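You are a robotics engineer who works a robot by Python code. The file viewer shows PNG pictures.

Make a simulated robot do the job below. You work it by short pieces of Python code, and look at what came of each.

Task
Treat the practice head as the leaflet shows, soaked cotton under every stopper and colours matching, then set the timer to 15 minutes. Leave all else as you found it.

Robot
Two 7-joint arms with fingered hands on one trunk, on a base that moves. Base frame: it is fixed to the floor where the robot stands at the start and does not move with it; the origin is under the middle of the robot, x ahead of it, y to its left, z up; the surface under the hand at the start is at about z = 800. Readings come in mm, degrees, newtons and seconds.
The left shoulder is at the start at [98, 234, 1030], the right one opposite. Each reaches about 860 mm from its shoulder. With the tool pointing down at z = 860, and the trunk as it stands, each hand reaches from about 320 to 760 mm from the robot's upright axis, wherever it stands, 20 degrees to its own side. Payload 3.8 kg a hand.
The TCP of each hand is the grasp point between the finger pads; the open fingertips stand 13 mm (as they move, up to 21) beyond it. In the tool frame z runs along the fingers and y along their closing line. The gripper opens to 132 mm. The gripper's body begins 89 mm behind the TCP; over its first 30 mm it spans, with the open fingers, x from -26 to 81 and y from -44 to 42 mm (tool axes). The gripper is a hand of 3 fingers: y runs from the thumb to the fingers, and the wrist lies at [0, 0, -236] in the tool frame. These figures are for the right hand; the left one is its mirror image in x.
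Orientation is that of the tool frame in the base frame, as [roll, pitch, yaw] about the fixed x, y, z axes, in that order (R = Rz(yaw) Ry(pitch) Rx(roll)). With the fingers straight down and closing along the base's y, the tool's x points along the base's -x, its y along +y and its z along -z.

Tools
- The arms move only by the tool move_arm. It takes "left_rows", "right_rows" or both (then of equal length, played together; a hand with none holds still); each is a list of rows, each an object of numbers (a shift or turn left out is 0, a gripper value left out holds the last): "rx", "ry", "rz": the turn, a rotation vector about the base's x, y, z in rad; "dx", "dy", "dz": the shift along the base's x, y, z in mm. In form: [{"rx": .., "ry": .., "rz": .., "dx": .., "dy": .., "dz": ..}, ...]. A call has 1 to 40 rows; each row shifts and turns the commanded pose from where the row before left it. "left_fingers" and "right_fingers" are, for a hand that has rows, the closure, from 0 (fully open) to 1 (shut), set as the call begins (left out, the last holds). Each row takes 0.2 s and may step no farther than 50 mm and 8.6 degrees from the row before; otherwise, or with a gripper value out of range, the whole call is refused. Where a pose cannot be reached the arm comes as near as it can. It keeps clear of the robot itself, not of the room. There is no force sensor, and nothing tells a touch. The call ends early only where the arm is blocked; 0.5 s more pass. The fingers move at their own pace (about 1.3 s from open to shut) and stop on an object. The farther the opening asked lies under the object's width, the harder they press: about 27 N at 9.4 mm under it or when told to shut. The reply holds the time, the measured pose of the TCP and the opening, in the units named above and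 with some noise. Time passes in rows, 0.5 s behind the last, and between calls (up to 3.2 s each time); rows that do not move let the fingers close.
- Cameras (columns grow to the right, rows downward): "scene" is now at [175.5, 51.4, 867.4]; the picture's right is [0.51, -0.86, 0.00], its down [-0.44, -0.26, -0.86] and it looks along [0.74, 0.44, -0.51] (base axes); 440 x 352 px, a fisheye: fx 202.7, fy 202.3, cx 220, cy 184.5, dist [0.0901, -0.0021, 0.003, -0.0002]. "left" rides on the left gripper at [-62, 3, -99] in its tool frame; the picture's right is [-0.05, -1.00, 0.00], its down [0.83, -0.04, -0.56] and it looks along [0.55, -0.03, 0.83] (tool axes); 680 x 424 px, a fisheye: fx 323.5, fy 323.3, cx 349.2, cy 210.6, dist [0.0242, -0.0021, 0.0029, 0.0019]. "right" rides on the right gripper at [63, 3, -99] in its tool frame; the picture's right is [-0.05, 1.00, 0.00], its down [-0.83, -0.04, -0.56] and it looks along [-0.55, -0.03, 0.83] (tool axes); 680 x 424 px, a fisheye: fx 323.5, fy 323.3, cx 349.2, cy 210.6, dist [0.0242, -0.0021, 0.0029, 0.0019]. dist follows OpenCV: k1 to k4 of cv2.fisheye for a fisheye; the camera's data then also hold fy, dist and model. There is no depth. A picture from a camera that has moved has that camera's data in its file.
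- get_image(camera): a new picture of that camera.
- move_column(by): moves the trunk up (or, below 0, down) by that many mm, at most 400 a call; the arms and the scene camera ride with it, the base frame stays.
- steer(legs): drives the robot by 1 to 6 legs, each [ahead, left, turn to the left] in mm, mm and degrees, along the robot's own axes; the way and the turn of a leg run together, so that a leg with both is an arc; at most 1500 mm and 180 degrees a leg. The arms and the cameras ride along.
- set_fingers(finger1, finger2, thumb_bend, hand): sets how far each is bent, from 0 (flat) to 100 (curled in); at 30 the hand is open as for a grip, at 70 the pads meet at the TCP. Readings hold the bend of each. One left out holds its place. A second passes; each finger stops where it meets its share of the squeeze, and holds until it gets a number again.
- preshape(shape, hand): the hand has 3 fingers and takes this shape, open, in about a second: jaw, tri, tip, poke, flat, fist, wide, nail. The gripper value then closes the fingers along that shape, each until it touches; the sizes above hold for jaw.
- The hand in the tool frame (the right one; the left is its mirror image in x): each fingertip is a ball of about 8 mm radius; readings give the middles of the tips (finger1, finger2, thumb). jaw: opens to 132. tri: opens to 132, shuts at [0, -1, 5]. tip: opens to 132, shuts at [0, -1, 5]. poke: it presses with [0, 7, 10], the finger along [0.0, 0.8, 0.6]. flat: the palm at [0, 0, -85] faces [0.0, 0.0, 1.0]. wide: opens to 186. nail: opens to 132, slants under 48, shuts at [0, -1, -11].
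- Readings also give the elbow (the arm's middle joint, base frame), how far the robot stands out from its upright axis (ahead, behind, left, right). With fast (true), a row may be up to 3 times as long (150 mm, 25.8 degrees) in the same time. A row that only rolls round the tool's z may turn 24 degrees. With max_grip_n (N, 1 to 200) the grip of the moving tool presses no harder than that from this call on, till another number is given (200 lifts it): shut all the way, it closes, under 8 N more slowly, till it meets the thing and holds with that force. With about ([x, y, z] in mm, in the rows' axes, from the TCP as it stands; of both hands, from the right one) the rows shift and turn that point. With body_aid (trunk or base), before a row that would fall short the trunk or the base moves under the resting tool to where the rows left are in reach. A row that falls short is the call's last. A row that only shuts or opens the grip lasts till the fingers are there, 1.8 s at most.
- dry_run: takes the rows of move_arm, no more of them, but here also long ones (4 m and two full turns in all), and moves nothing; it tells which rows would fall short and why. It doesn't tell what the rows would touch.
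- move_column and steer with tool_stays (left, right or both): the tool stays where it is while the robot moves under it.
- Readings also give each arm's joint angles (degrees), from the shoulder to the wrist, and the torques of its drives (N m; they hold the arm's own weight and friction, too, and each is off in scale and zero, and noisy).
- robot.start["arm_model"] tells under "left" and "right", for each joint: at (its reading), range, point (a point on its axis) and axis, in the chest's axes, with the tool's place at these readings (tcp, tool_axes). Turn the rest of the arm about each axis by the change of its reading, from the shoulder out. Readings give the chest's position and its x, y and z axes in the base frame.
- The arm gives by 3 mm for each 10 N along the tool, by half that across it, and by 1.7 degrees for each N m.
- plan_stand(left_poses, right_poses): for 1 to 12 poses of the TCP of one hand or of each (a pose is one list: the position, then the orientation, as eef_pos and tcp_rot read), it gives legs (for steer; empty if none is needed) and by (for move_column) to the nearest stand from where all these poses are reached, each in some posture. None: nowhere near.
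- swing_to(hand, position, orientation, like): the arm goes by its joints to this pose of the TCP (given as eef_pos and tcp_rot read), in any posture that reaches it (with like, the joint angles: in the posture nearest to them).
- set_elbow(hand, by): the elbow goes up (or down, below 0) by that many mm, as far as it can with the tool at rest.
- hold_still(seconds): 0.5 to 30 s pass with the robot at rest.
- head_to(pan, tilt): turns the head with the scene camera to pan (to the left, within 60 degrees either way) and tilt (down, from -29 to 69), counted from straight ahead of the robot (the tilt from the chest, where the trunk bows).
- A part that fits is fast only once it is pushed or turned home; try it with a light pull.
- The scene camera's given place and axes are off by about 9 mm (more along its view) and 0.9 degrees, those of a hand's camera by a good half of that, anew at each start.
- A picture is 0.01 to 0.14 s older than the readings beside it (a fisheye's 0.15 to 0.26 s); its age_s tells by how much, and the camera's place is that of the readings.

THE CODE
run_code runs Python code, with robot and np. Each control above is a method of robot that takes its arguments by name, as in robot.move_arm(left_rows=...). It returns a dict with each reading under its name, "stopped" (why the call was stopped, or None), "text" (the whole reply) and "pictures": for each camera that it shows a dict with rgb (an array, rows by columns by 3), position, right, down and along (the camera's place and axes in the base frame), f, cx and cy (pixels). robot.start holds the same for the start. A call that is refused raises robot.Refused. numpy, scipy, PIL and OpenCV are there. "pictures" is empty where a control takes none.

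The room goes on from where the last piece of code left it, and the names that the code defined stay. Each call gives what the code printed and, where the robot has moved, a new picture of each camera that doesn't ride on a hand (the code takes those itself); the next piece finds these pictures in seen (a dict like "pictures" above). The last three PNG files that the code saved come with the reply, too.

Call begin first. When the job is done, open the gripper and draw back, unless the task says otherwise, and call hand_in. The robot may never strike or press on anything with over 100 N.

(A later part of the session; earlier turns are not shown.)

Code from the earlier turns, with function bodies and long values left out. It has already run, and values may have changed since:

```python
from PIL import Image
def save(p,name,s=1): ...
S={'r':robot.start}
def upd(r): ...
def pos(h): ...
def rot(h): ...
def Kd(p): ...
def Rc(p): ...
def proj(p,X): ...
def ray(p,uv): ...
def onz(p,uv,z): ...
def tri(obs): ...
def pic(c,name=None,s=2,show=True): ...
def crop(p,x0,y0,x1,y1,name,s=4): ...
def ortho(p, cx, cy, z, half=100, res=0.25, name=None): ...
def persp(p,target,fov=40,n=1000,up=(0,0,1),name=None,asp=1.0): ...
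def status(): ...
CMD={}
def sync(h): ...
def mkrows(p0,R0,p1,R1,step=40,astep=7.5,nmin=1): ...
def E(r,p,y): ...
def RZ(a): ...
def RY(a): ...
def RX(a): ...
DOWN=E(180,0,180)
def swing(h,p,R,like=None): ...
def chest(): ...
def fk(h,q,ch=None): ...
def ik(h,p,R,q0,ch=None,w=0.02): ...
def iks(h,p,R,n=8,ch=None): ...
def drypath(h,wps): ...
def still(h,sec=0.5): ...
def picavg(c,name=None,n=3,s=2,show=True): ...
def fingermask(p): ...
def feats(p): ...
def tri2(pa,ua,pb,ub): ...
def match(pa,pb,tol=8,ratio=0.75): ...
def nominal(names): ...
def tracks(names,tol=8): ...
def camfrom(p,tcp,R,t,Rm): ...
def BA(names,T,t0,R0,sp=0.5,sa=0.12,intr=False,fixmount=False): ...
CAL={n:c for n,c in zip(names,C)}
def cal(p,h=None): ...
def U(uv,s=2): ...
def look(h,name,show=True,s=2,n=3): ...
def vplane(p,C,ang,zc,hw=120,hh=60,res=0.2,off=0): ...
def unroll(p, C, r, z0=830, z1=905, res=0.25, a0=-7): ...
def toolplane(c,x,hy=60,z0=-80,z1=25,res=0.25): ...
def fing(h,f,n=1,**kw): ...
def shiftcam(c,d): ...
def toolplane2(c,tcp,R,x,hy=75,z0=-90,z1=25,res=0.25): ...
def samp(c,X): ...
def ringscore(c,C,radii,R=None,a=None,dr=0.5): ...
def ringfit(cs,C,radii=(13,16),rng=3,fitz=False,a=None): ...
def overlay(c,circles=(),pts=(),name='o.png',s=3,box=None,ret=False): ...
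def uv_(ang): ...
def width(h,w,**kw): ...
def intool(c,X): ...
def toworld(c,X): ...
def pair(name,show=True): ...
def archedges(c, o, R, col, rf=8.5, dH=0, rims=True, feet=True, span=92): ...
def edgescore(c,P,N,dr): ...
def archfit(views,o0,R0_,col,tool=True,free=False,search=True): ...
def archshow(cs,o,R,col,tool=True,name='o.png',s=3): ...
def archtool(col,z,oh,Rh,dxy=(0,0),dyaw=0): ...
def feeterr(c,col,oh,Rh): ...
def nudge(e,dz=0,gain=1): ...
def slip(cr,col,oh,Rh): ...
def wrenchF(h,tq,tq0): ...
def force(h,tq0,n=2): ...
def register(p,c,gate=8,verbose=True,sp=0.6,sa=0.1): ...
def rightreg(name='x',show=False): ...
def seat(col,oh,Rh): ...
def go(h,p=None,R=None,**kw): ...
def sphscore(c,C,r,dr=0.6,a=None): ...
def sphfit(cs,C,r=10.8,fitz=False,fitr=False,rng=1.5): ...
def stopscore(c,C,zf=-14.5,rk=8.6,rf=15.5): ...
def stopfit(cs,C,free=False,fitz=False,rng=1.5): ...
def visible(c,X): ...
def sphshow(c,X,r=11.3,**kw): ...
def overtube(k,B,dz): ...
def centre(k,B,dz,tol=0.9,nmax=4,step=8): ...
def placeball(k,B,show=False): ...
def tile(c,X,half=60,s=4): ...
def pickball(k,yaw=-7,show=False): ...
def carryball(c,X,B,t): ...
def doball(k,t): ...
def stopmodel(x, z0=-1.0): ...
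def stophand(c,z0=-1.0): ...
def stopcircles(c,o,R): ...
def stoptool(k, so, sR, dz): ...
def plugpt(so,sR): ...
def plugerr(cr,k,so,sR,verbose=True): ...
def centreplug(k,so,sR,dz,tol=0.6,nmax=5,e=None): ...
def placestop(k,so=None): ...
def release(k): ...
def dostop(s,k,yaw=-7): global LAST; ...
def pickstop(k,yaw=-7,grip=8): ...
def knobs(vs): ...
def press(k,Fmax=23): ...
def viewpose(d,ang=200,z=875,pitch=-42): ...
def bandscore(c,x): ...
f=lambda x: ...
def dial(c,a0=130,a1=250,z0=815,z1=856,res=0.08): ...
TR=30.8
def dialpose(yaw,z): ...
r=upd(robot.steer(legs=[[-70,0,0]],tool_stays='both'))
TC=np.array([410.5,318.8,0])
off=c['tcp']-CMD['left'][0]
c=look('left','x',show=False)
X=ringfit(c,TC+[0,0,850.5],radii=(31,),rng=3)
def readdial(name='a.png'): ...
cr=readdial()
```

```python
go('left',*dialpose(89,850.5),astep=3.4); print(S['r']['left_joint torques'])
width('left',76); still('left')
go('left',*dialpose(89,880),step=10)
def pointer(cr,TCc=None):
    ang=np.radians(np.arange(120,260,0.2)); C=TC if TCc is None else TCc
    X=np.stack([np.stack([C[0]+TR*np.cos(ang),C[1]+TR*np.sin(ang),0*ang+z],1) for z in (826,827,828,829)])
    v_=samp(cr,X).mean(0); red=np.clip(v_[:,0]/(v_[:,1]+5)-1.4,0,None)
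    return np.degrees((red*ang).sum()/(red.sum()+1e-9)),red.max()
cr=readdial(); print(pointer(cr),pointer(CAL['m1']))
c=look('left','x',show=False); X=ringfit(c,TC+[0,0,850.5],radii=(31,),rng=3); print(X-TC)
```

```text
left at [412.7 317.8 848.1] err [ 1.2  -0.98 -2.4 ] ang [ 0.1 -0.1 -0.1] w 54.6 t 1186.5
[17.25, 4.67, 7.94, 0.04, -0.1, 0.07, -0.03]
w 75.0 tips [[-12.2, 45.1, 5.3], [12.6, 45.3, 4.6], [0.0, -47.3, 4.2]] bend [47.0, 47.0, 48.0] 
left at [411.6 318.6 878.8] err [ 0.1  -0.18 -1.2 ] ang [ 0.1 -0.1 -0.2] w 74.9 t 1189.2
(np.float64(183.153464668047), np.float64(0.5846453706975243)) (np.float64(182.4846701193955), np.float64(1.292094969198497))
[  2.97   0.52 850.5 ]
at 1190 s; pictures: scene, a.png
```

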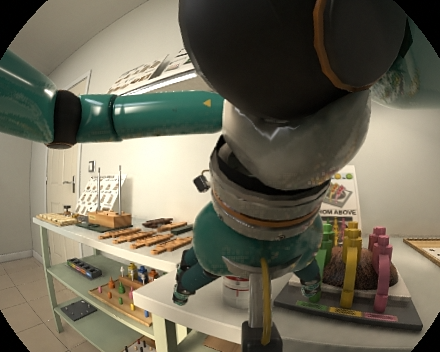

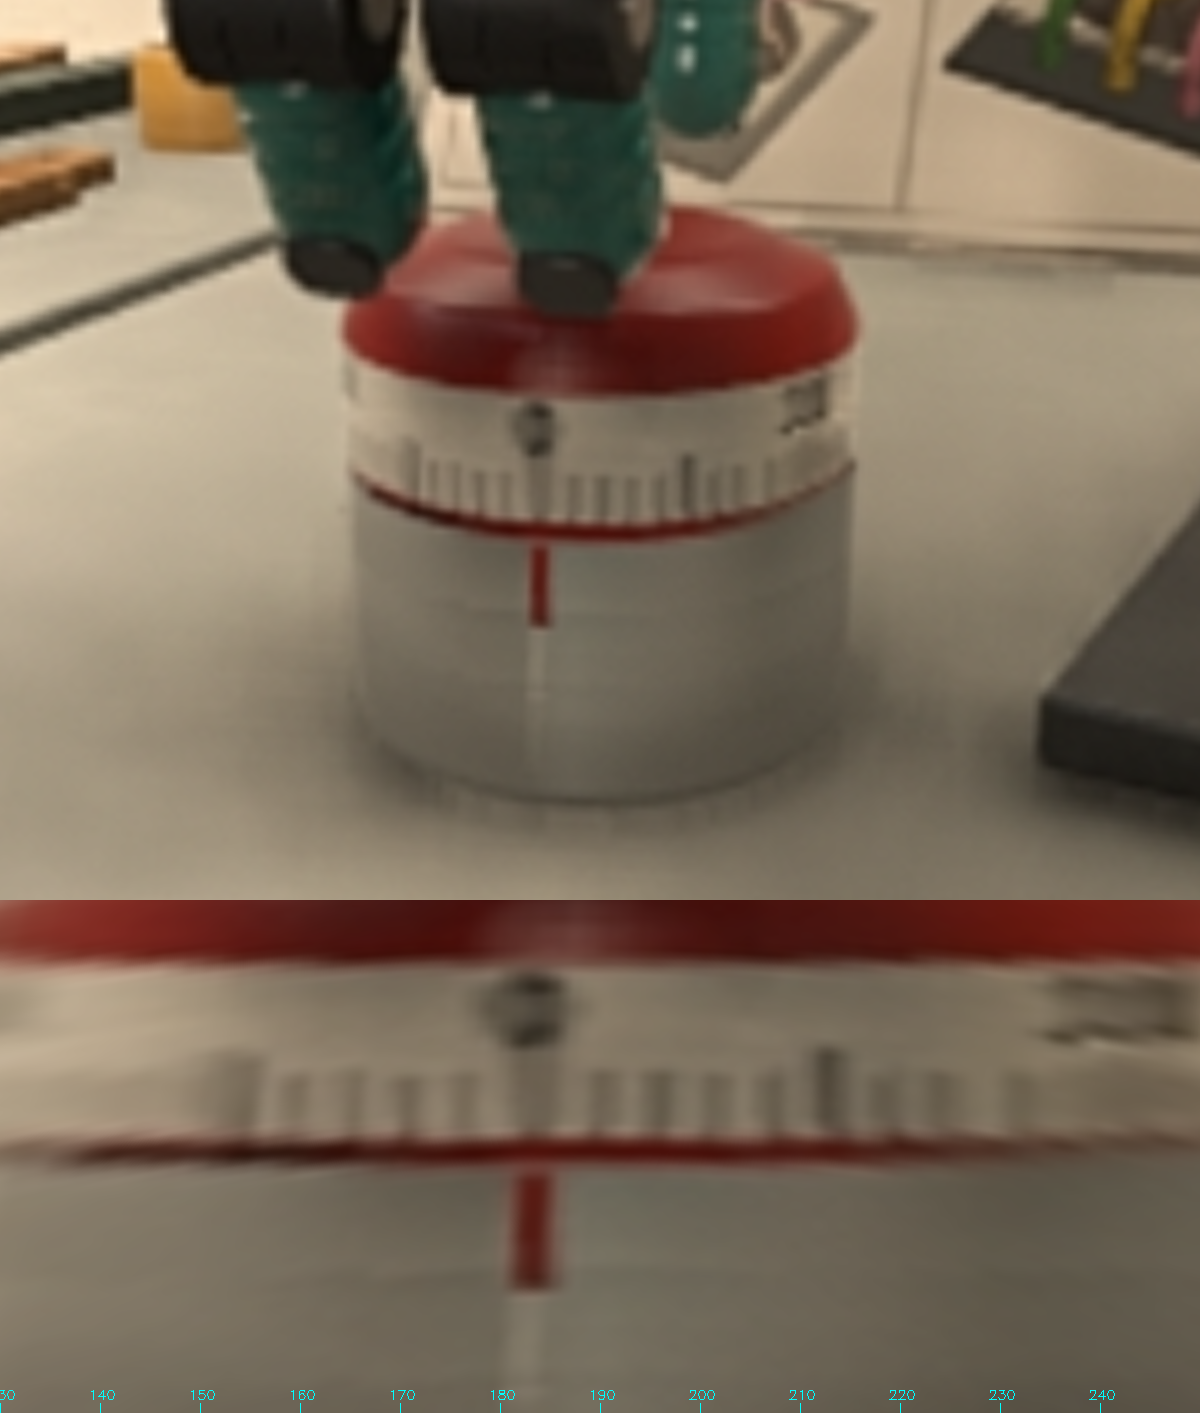

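```python
TC=np.array([411.3,319.2,0])
CMD['left'][0]=CMD['left'][0]+[0.5,-0.8,-1.0]
go('left',*dialpose(88,851.5),step=10)
c=look('left','x',show=False); X=ringfit(c,TC+[0,0,850.5],radii=(31,),rng=3); print(X-TC, c['tcp'],intool(c,X))
tqL=np.array(S['r']['left_joint torques'])
fing('left',1,max_grip_n=6); fing('left',1,max_grip_n=27); still('left')
print(force('left',tqL))
for i in range(6):
    go('left',CMD['left'][0]+[0,0,-1.7],step=1,quiet=True); F=force('left',tqL,1); print(F,pos('left'),S['r']['left_fingertips'])
    if F[2]>12: break
ZD=CMD['left'][0][2]
for y in (78,68):
    go('left',*dialpose(y,ZD),astep=3.4,quiet=True); print(force('left',tqL,1),S['r']['left_joint torques'],pos('left'),S['r']['left_tcp_rot'])
cr=readdial(); print(pointer(cr))
```

```text
left at [412.7 318.8 851.3] err [ 0.4  -0.37 -0.2 ] ang [0.1 0.1 0.1] w 74.9 t 1191.1
[  2.24   0.29 850.5 ] [412.85 319.37 850.31] [-0.14 -0.68 -0.19]
w 55.7 tips [[-11.9, 36.1, 5.3], [12.1, 35.2, 4.7], [0.8, -37.0, 4.3]] bend [53.0, 53.0, 53.0] 
w 53.2 tips [[-11.8, 35.4, 4.5], [12.1, 35.2, 4.7], [0.4, -34.7, 4.1]] bend [54.0, 54.0, 53.0] 
[-0.1   0.64 -0.18]
[0.19 0.52 0.84] [411.6 318.4 849.2] [[-11.8, 35.4, 4.5], [12.1, 35.2, 4.7], [0.4, -34.7, 4.1]]
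[ 0.65 -0.63  4.48] [411.8 318.5 848.9] [[-11.8, 35.4, 4.5], [12.1, 35.2, 4.7], [0.4, -34.7, 4.1]]
[-0.15 -0.02  8.5 ] [412.2 318.6 849.9] [[-11.8, 35.4, 4.5], [12.1, 35.2, 4.7], [0.4, -34.7, 4.1]]
left at [412.2 318.6 849.7] err [-0.1  -0.57  5.  ] ang [-0.  -0.   0.1] w 53.2 t 1199.3
[-0.55  0.11 12.  ] [412.2 318.6 849.7] [[-11.8, 35.4, 4.5], [12.1, 35.2, 4.7], [0.4, -34.7, 4.1]]
left at [412.2 318.5 849.7] err [-0.08 -0.49  5.  ] ang [-0. -0.  0.] w 53.2 t 1200.8
[-0.6   1.07 12.21] [11.41, 3.31, 3.49, 0.11, -0.25, -0.08, -0.08] [412.2 318.5 849.7] [-179.9, -0.1, -102.0]
left at [412.1 318.3 849.7] err [-0.13 -0.53  5.  ] ang [-0.13 -0.06  0.  ] w 53.2 t 1202.3
[-0.92  0.64 12.69] [11.27, 3.57, 3.14, -0.03, -0.25, -0.15, -0.11] [412.1 318.3 849.7] [-179.9, -0.1, -112.1]
(np.float64(184.1284941939464), np.float64(0.5395270964393464))
at 1203 s; pictures: scene, a.png
```

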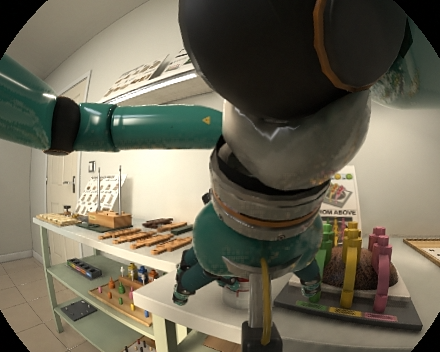

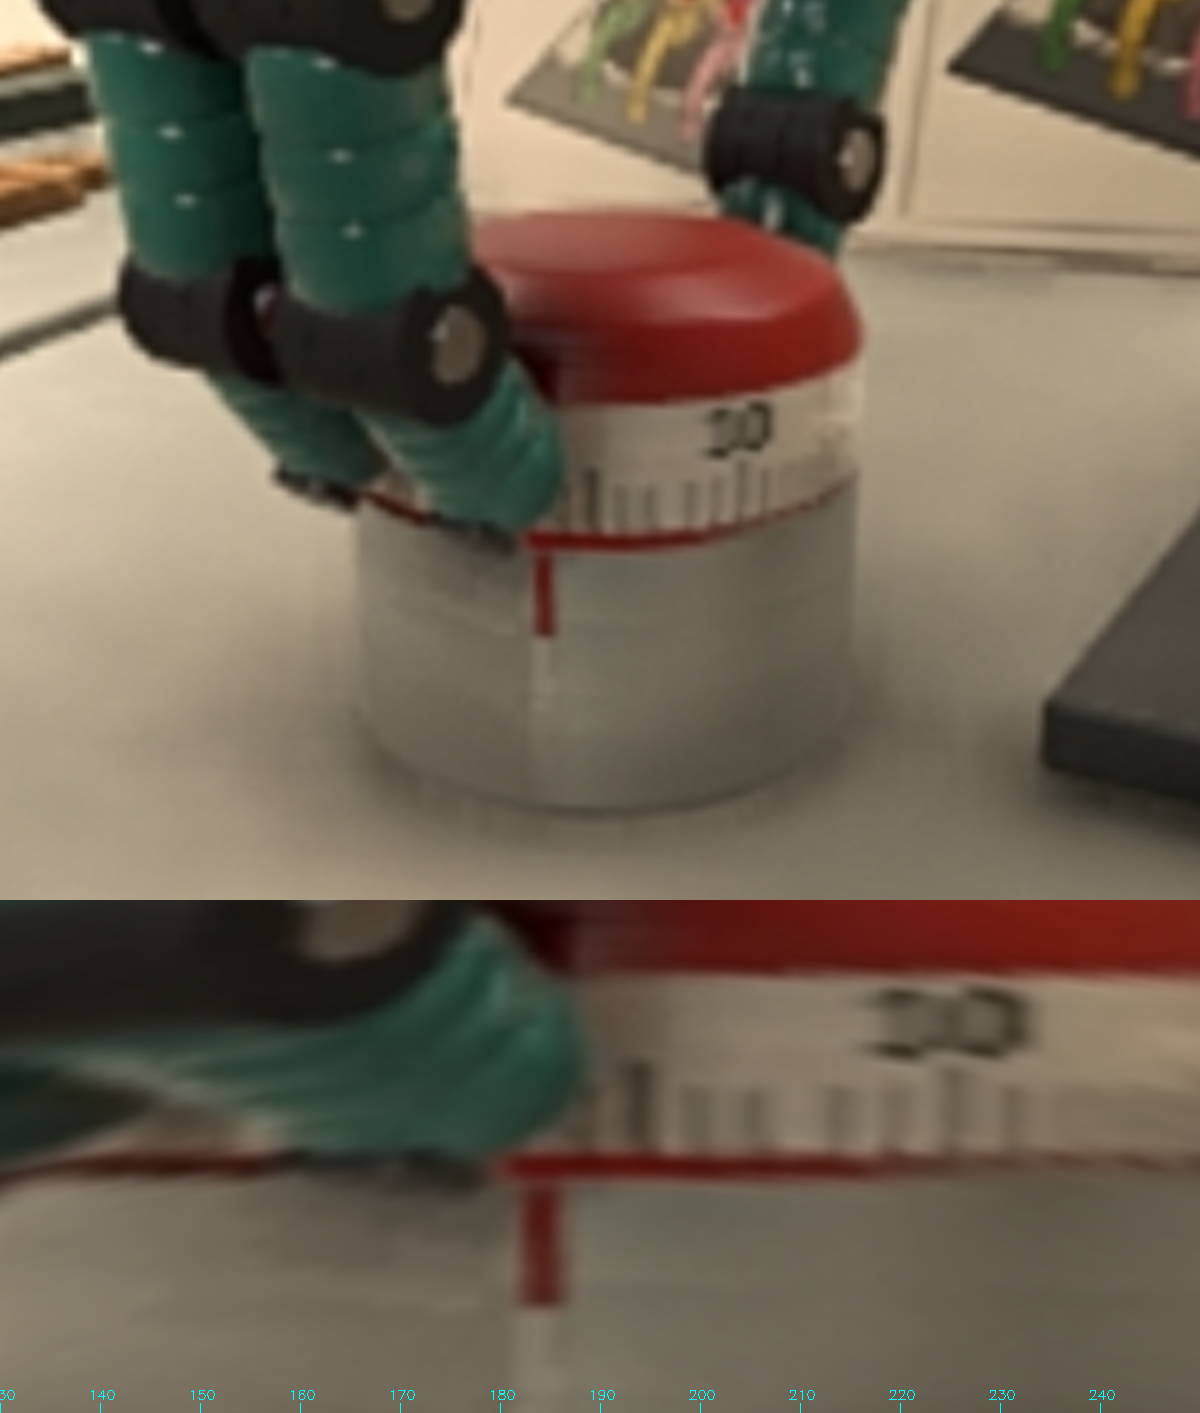

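```python
import inspect
for y in (58,48,38,28,18):
    r=go('left',*dialpose(y,ZD),astep=3.4,quiet=True)
print(force('left',tqL,1))
cr=readdial(); print(pointer(cr))
```

```text
left at [412.1 318.1 849.6] err [-0.05 -0.57  4.9 ] ang [-0.05 -0.08  0.3 ] w 53.2 t 1204.1
left at [412.  319.4 849.4] err [-0.04  0.87  4.7 ] ang [ 0.07 -0.07  0.3 ] w 53.2 t 1205.0
left at [412.  319.3 849.4] err [0.08 0.89 4.7 ] ang [0.08 0.06 0.2 ] w 53.2 t 1206.0
left at [411.9 319.3 849.4] err [0.13 0.98 4.7 ] ang [-0.14  0.04  0.  ] w 53.2 t 1207.0
left at [411.6 319.3 849.4] err [-0.01  1.05  4.7 ] ang [-0.13 -0.25  0.2 ] w 53.2 t 1207.9
[-0.25  0.29 11.85]
(np.float64(184.08382029544103), np.float64(0.5773071810554622))
at 1209 s; pictures: scene, a.png
```

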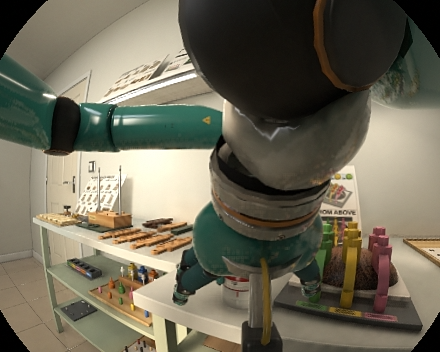

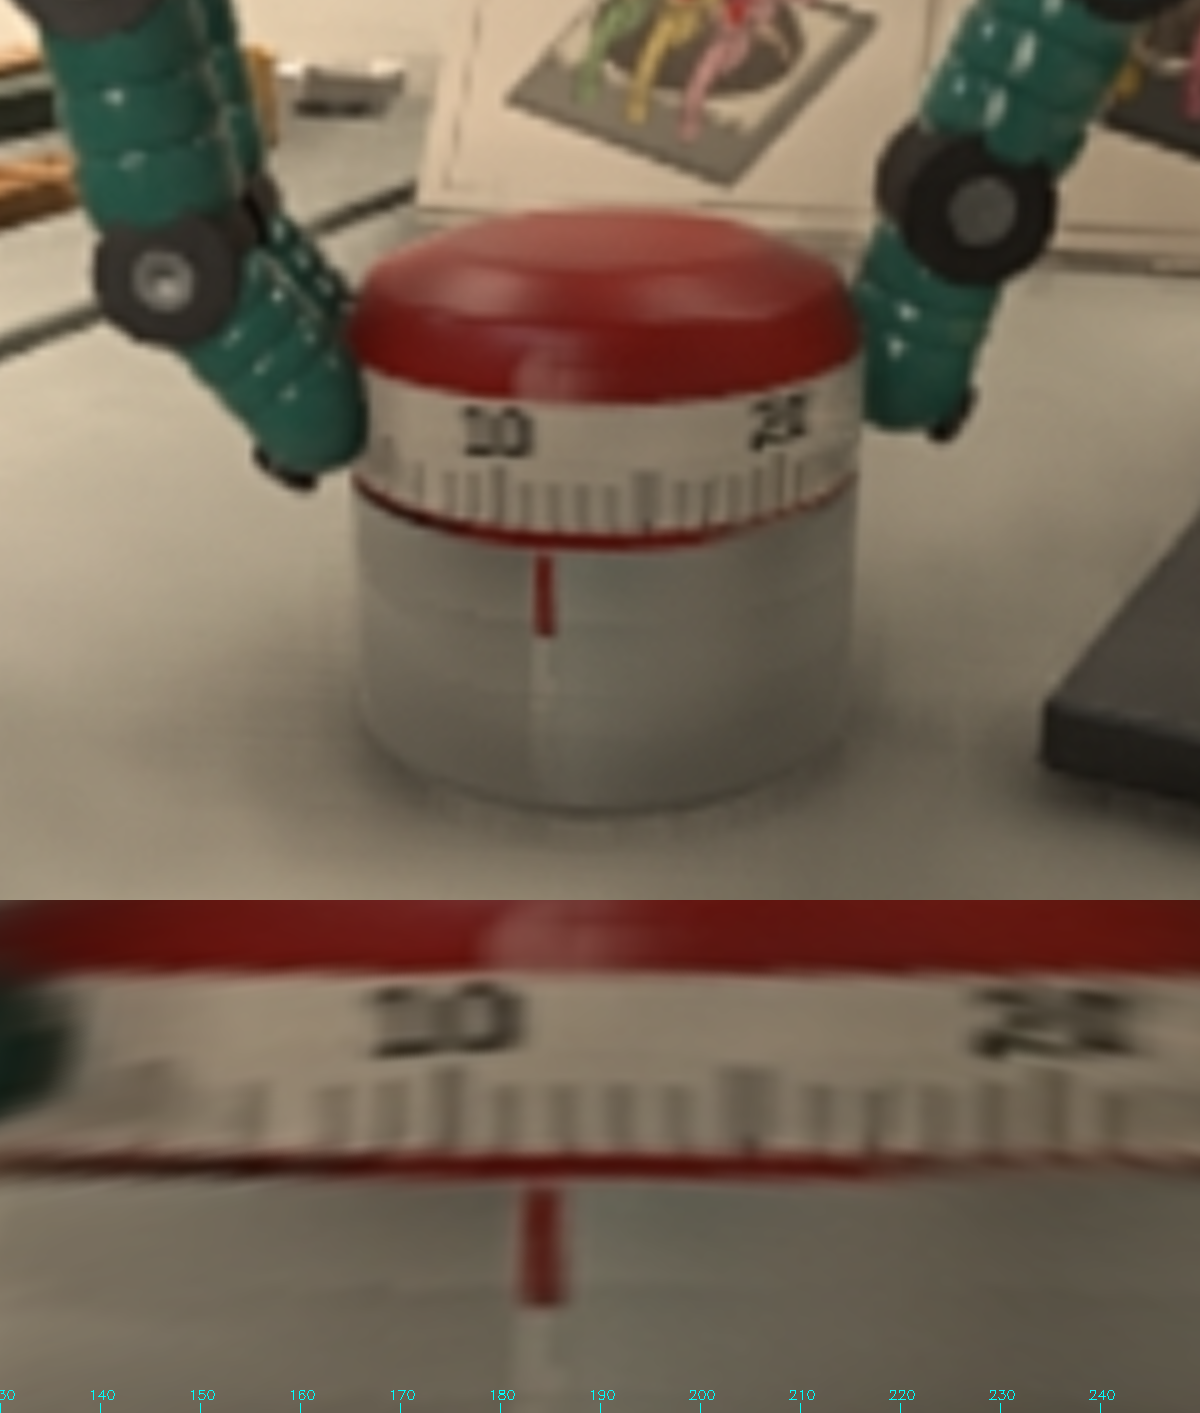

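```python
for y in (8,-3):
    r=go('left',*dialpose(y,ZD),astep=3.0,quiet=True)
print(force('left',tqL,1))
cr=readdial(); print(pointer(cr))
```

```text
left at [411.6 319.1 849.4] err [0.16 0.89 4.7 ] ang [ 0.14 -0.28  0.6 ] w 53.2 t 1209.9
left at [411.5 319.2 849.3] err [0.25 1.   4.6 ] ang [-0.21 -0.19  0.4 ] w 53.2 t 1210.9
[-3.62  2.09 12.64]
(np.float64(184.10556906114243), np.float64(0.5816289497601788))
at 1212 s; pictures: scene, a.png
```

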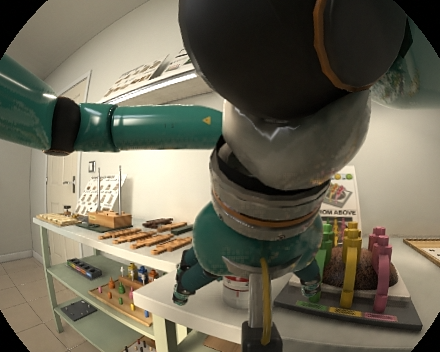

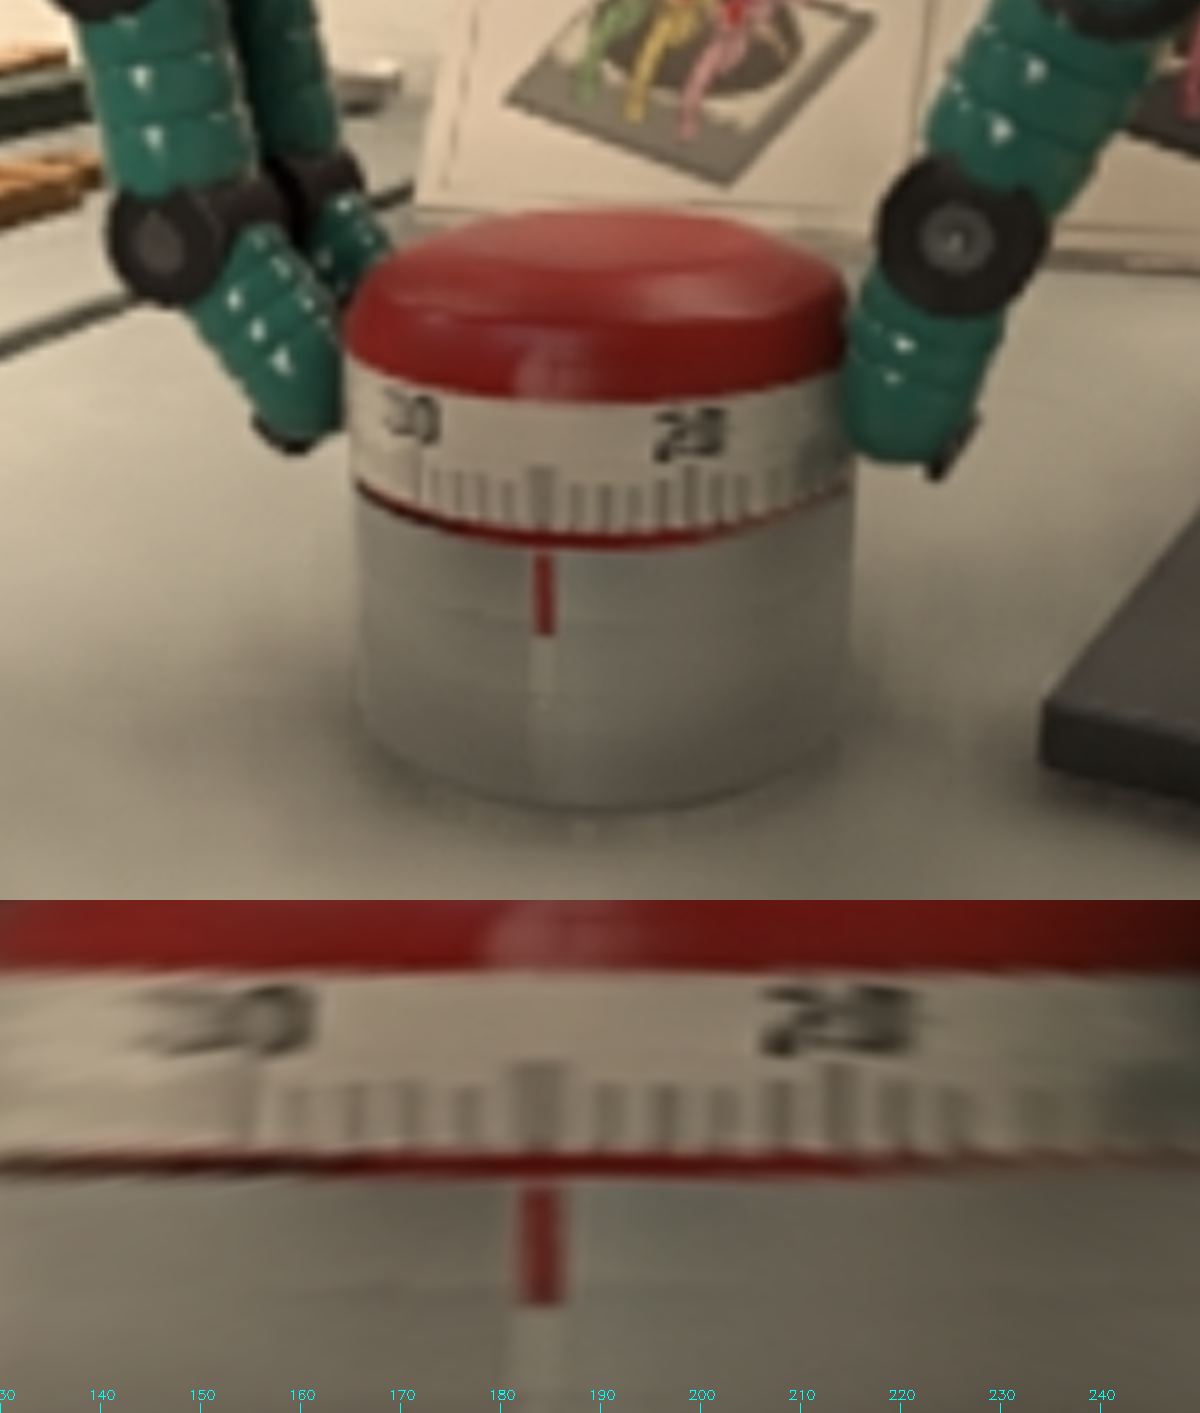

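```python
go('left',*dialpose(-3,849.0),step=2,quiet=True)
print(force('left',tqL,1))
r=width('left',76)
go('left',*dialpose(-3,880),step=10,quiet=True)
go('left',*dialpose(-3,960),step=25,quiet=True)
cr=readdial(); print(pointer(cr))
```

```text
[-0.98  1.03  5.07]
w 75.4 tips [[-11.5, 46.1, 5.5], [12.3, 45.9, 5.5], [0.2, -46.9, 4.0]] bend [47.0, 47.0, 48.0] 
(np.float64(183.96367879343856), np.float64(0.4643595915754781))
at 1217 s; pictures: scene, a.png
```

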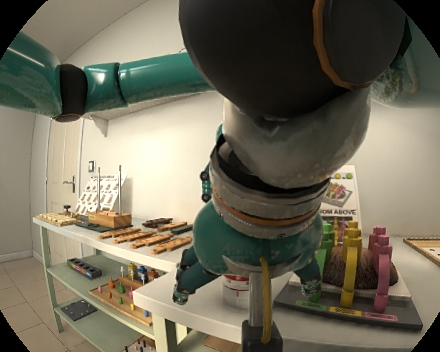

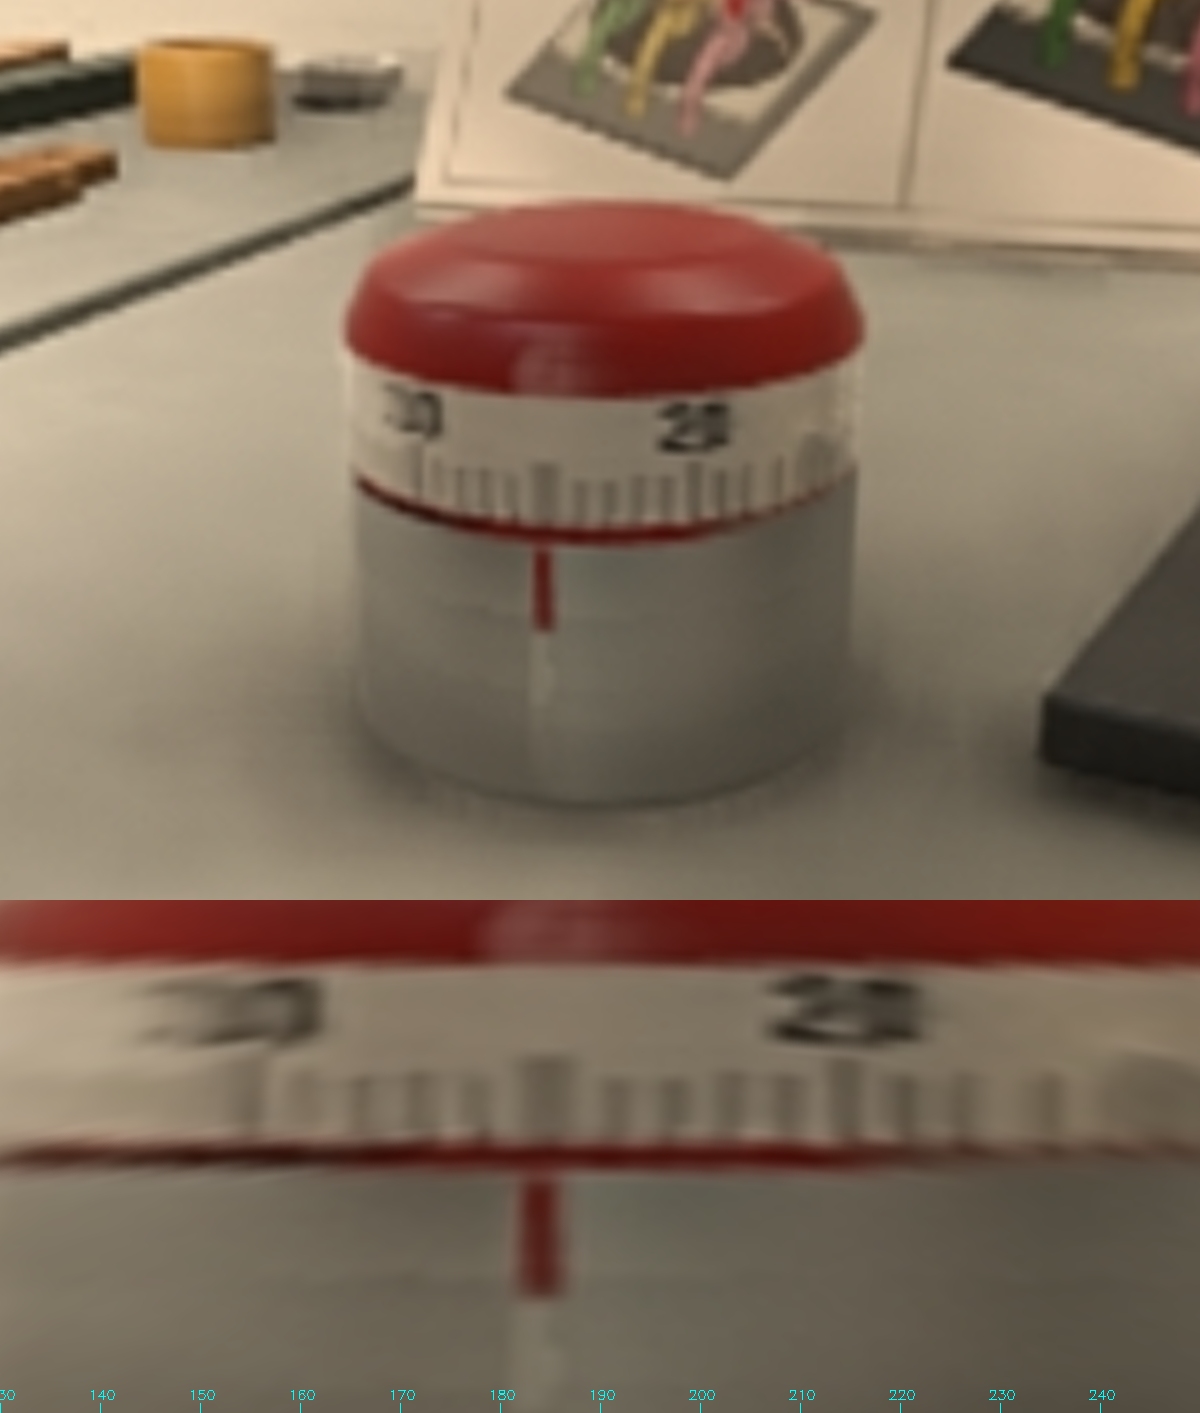

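```python
p,R=dialpose(-3,960)
go('left',np.array([420,470,1010.]),R,step=45,f=0,quiet=True)
cr=readdial(); print(pointer(cr))
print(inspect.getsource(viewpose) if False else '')
print(CMD['right'])
```

```text
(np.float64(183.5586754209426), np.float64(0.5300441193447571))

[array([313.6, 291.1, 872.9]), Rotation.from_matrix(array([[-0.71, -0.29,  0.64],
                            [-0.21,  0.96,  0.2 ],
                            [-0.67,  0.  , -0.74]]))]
at 1219 s; pictures: scene, a.png
```

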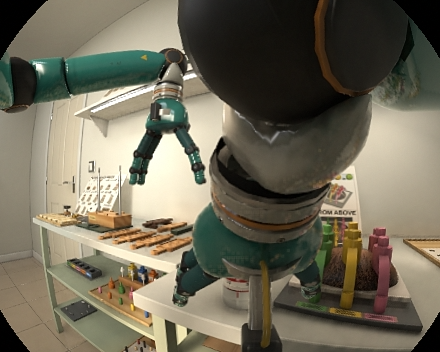

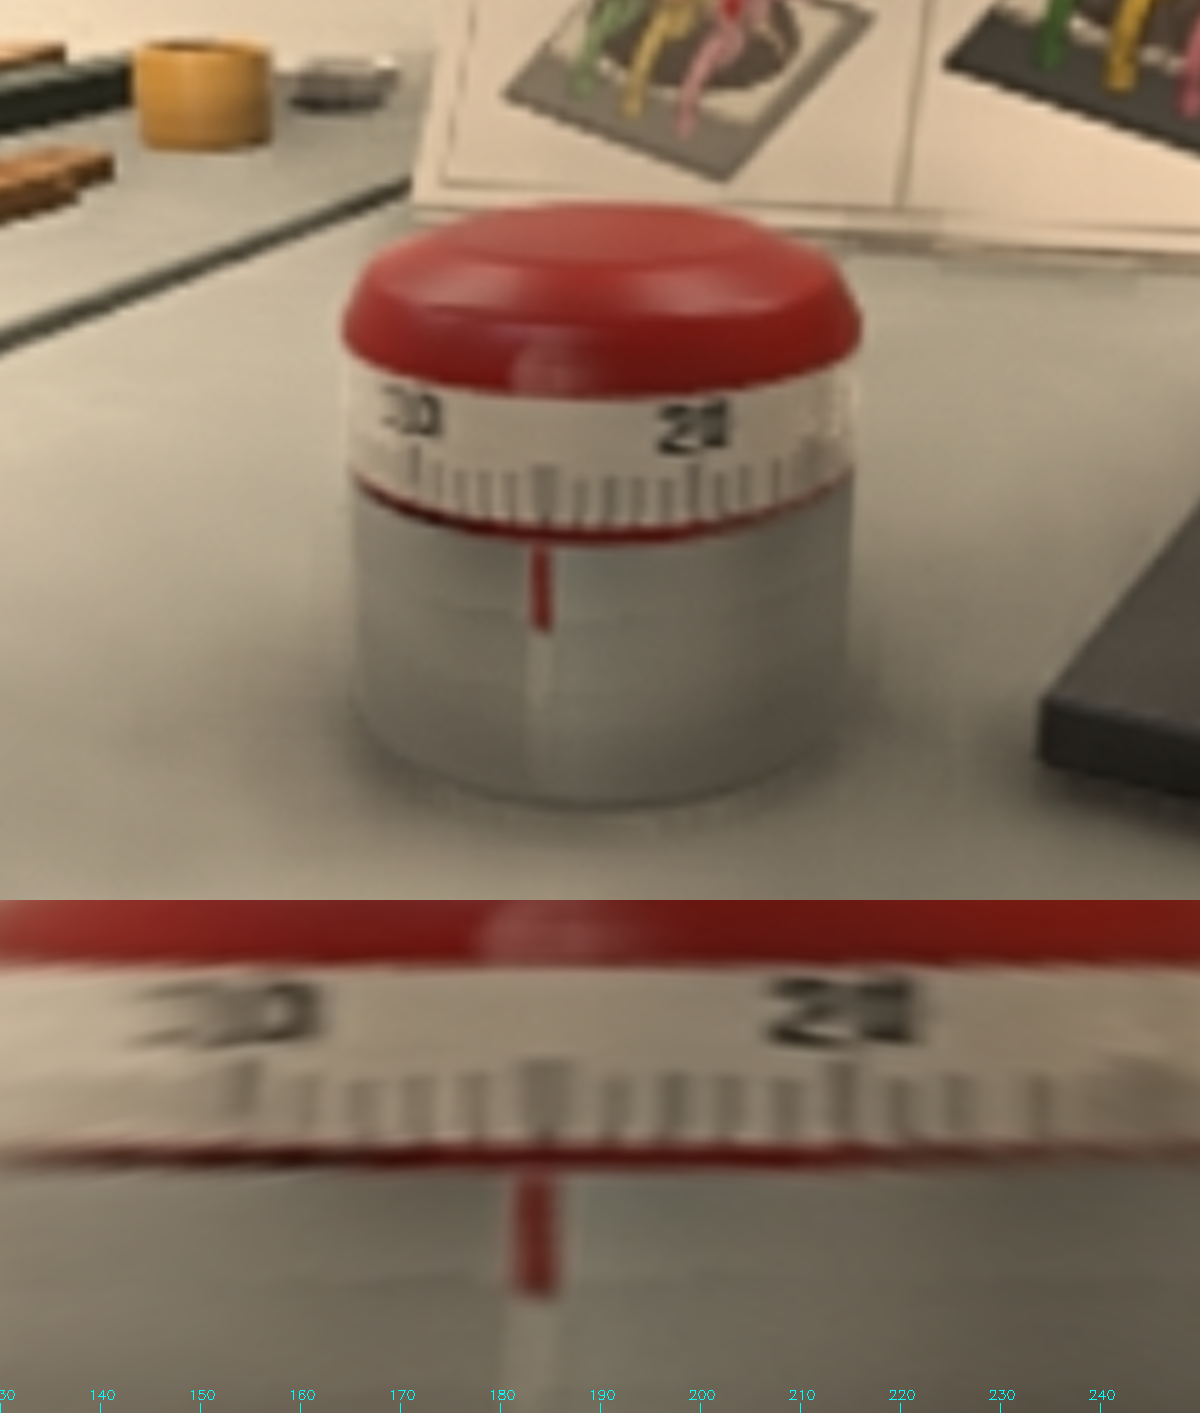

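```python
p,R=CMD['right']
R2=RZ(-17)*R
path=[(np.array([320,285,1000.]),R),(np.array([340,100,1030.]),R2)]
print(drypath('right',path))
```

```text
every row is in reach
{'stopped': None, 'text': 'every row is in reach\nright fingertips at the last pose, as now bent (base frame): [[334.0, 173.0, 1019.0], [352.0, 173.0, 1036.0], [342.0, 24.0, 1028.0]]', 'every row is in reach': '', 'right fingertips at the last pose, as now bent (base frame)': [[334.0, 173.0, 1019.0], [352.0, 173.0, 1036.0], [342.0, 24.0, 1028.0]], 'pictures': {}}
at 1219 s; pictures: scene
```

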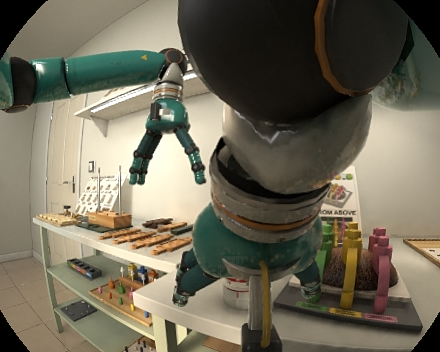

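```python
go('right',*path[0],step=30,quiet=True)
go('right',*path[1],step=40,quiet=True)
from PIL import Image
a=robot.get_image(camera='right')['pictures']['right']['rgb']
Image.fromarray(a).resize((1360,848),Image.LANCZOS).save('b.png')
s=robot.get_image(camera='scene')['pictures']['scene']['rgb']
Image.fromarray(s[170:352,170:440]).resize((1350,910),Image.LANCZOS).save('c.png')
```

```text
at 1222 s; pictures: scene, b.png, c.png
```

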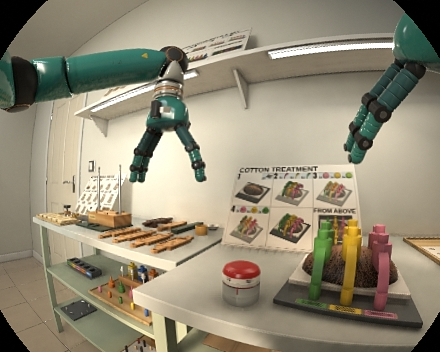

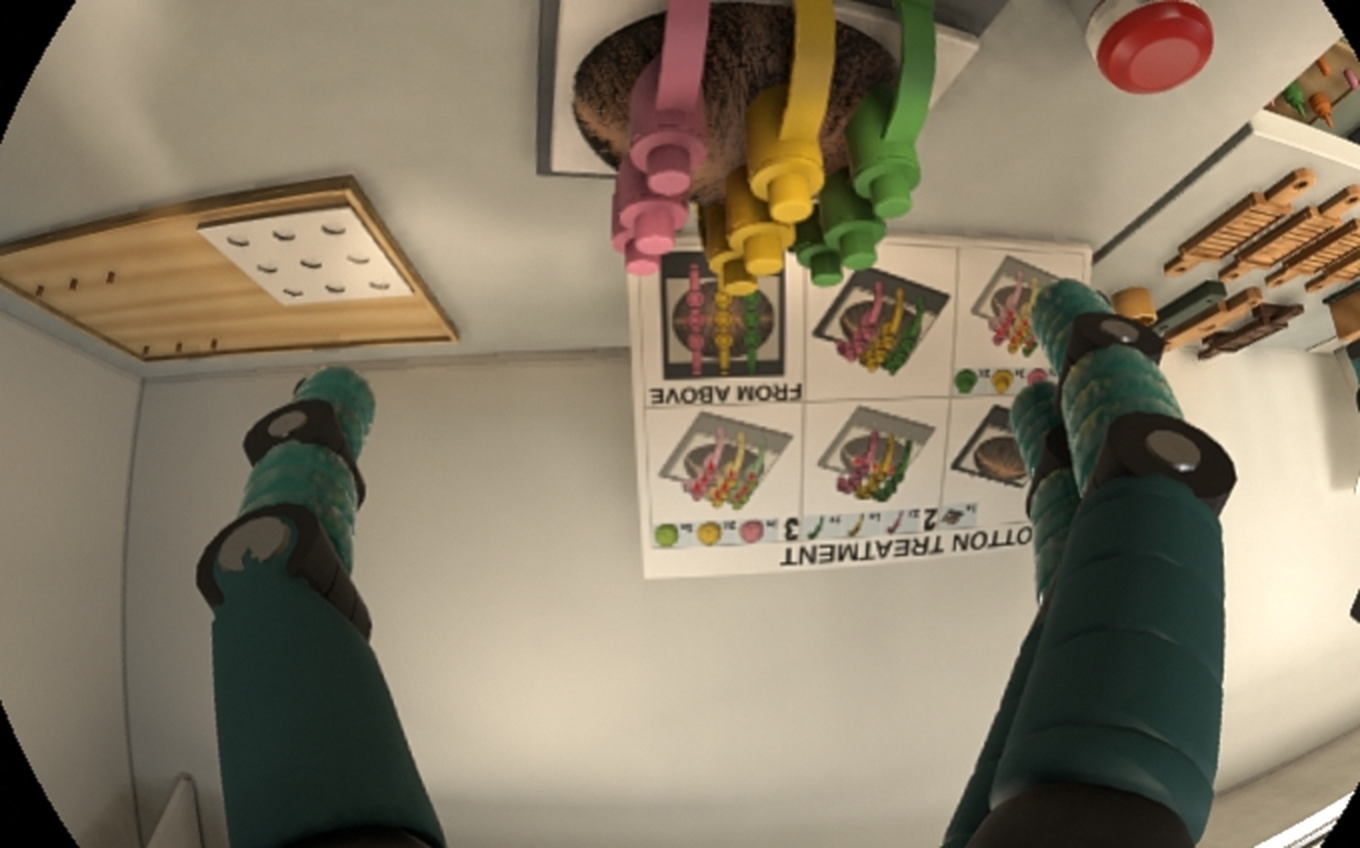

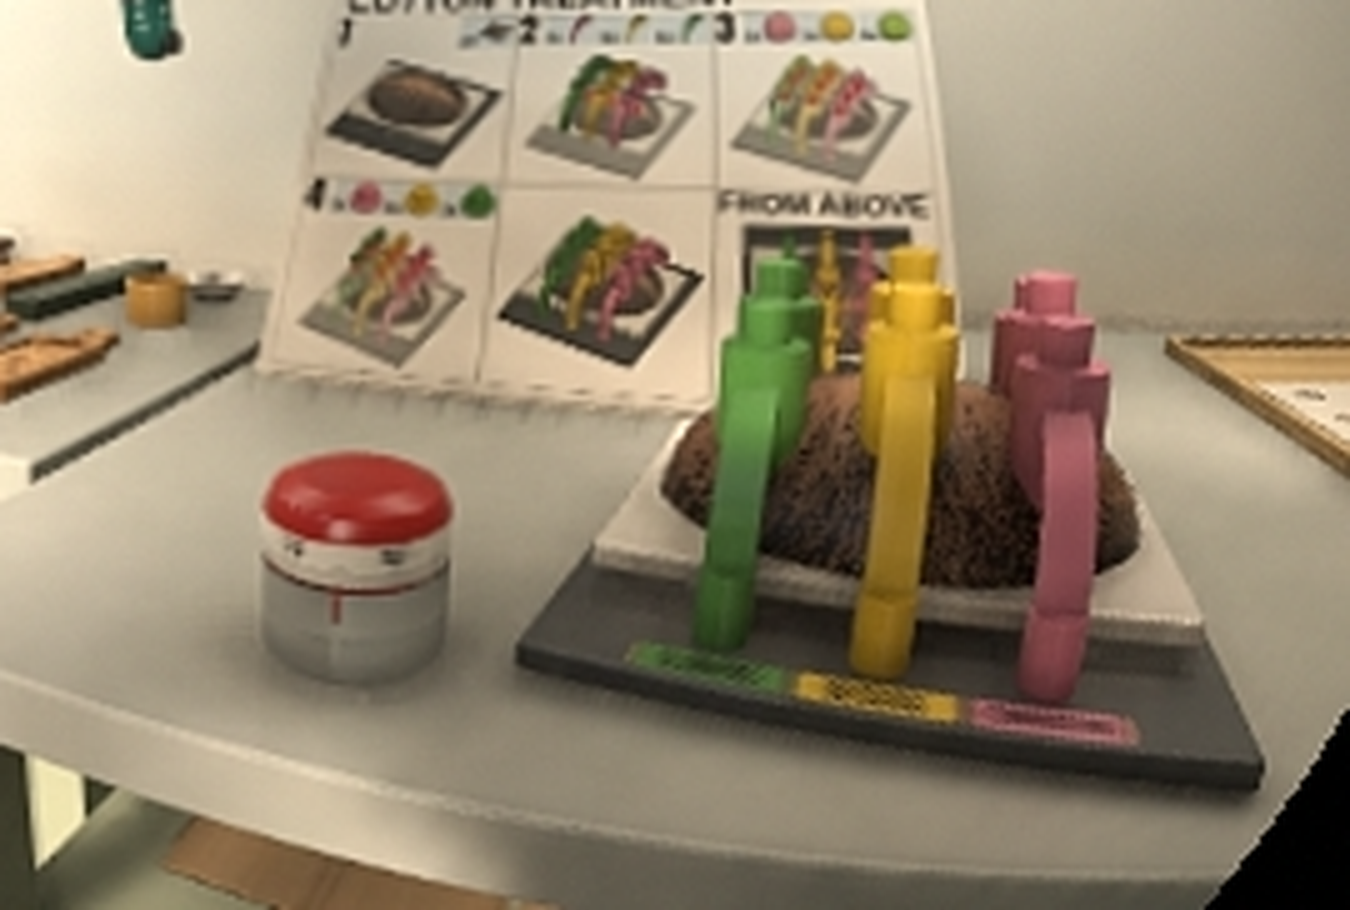

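Request:
hand_in()

```text
Handed in.
```

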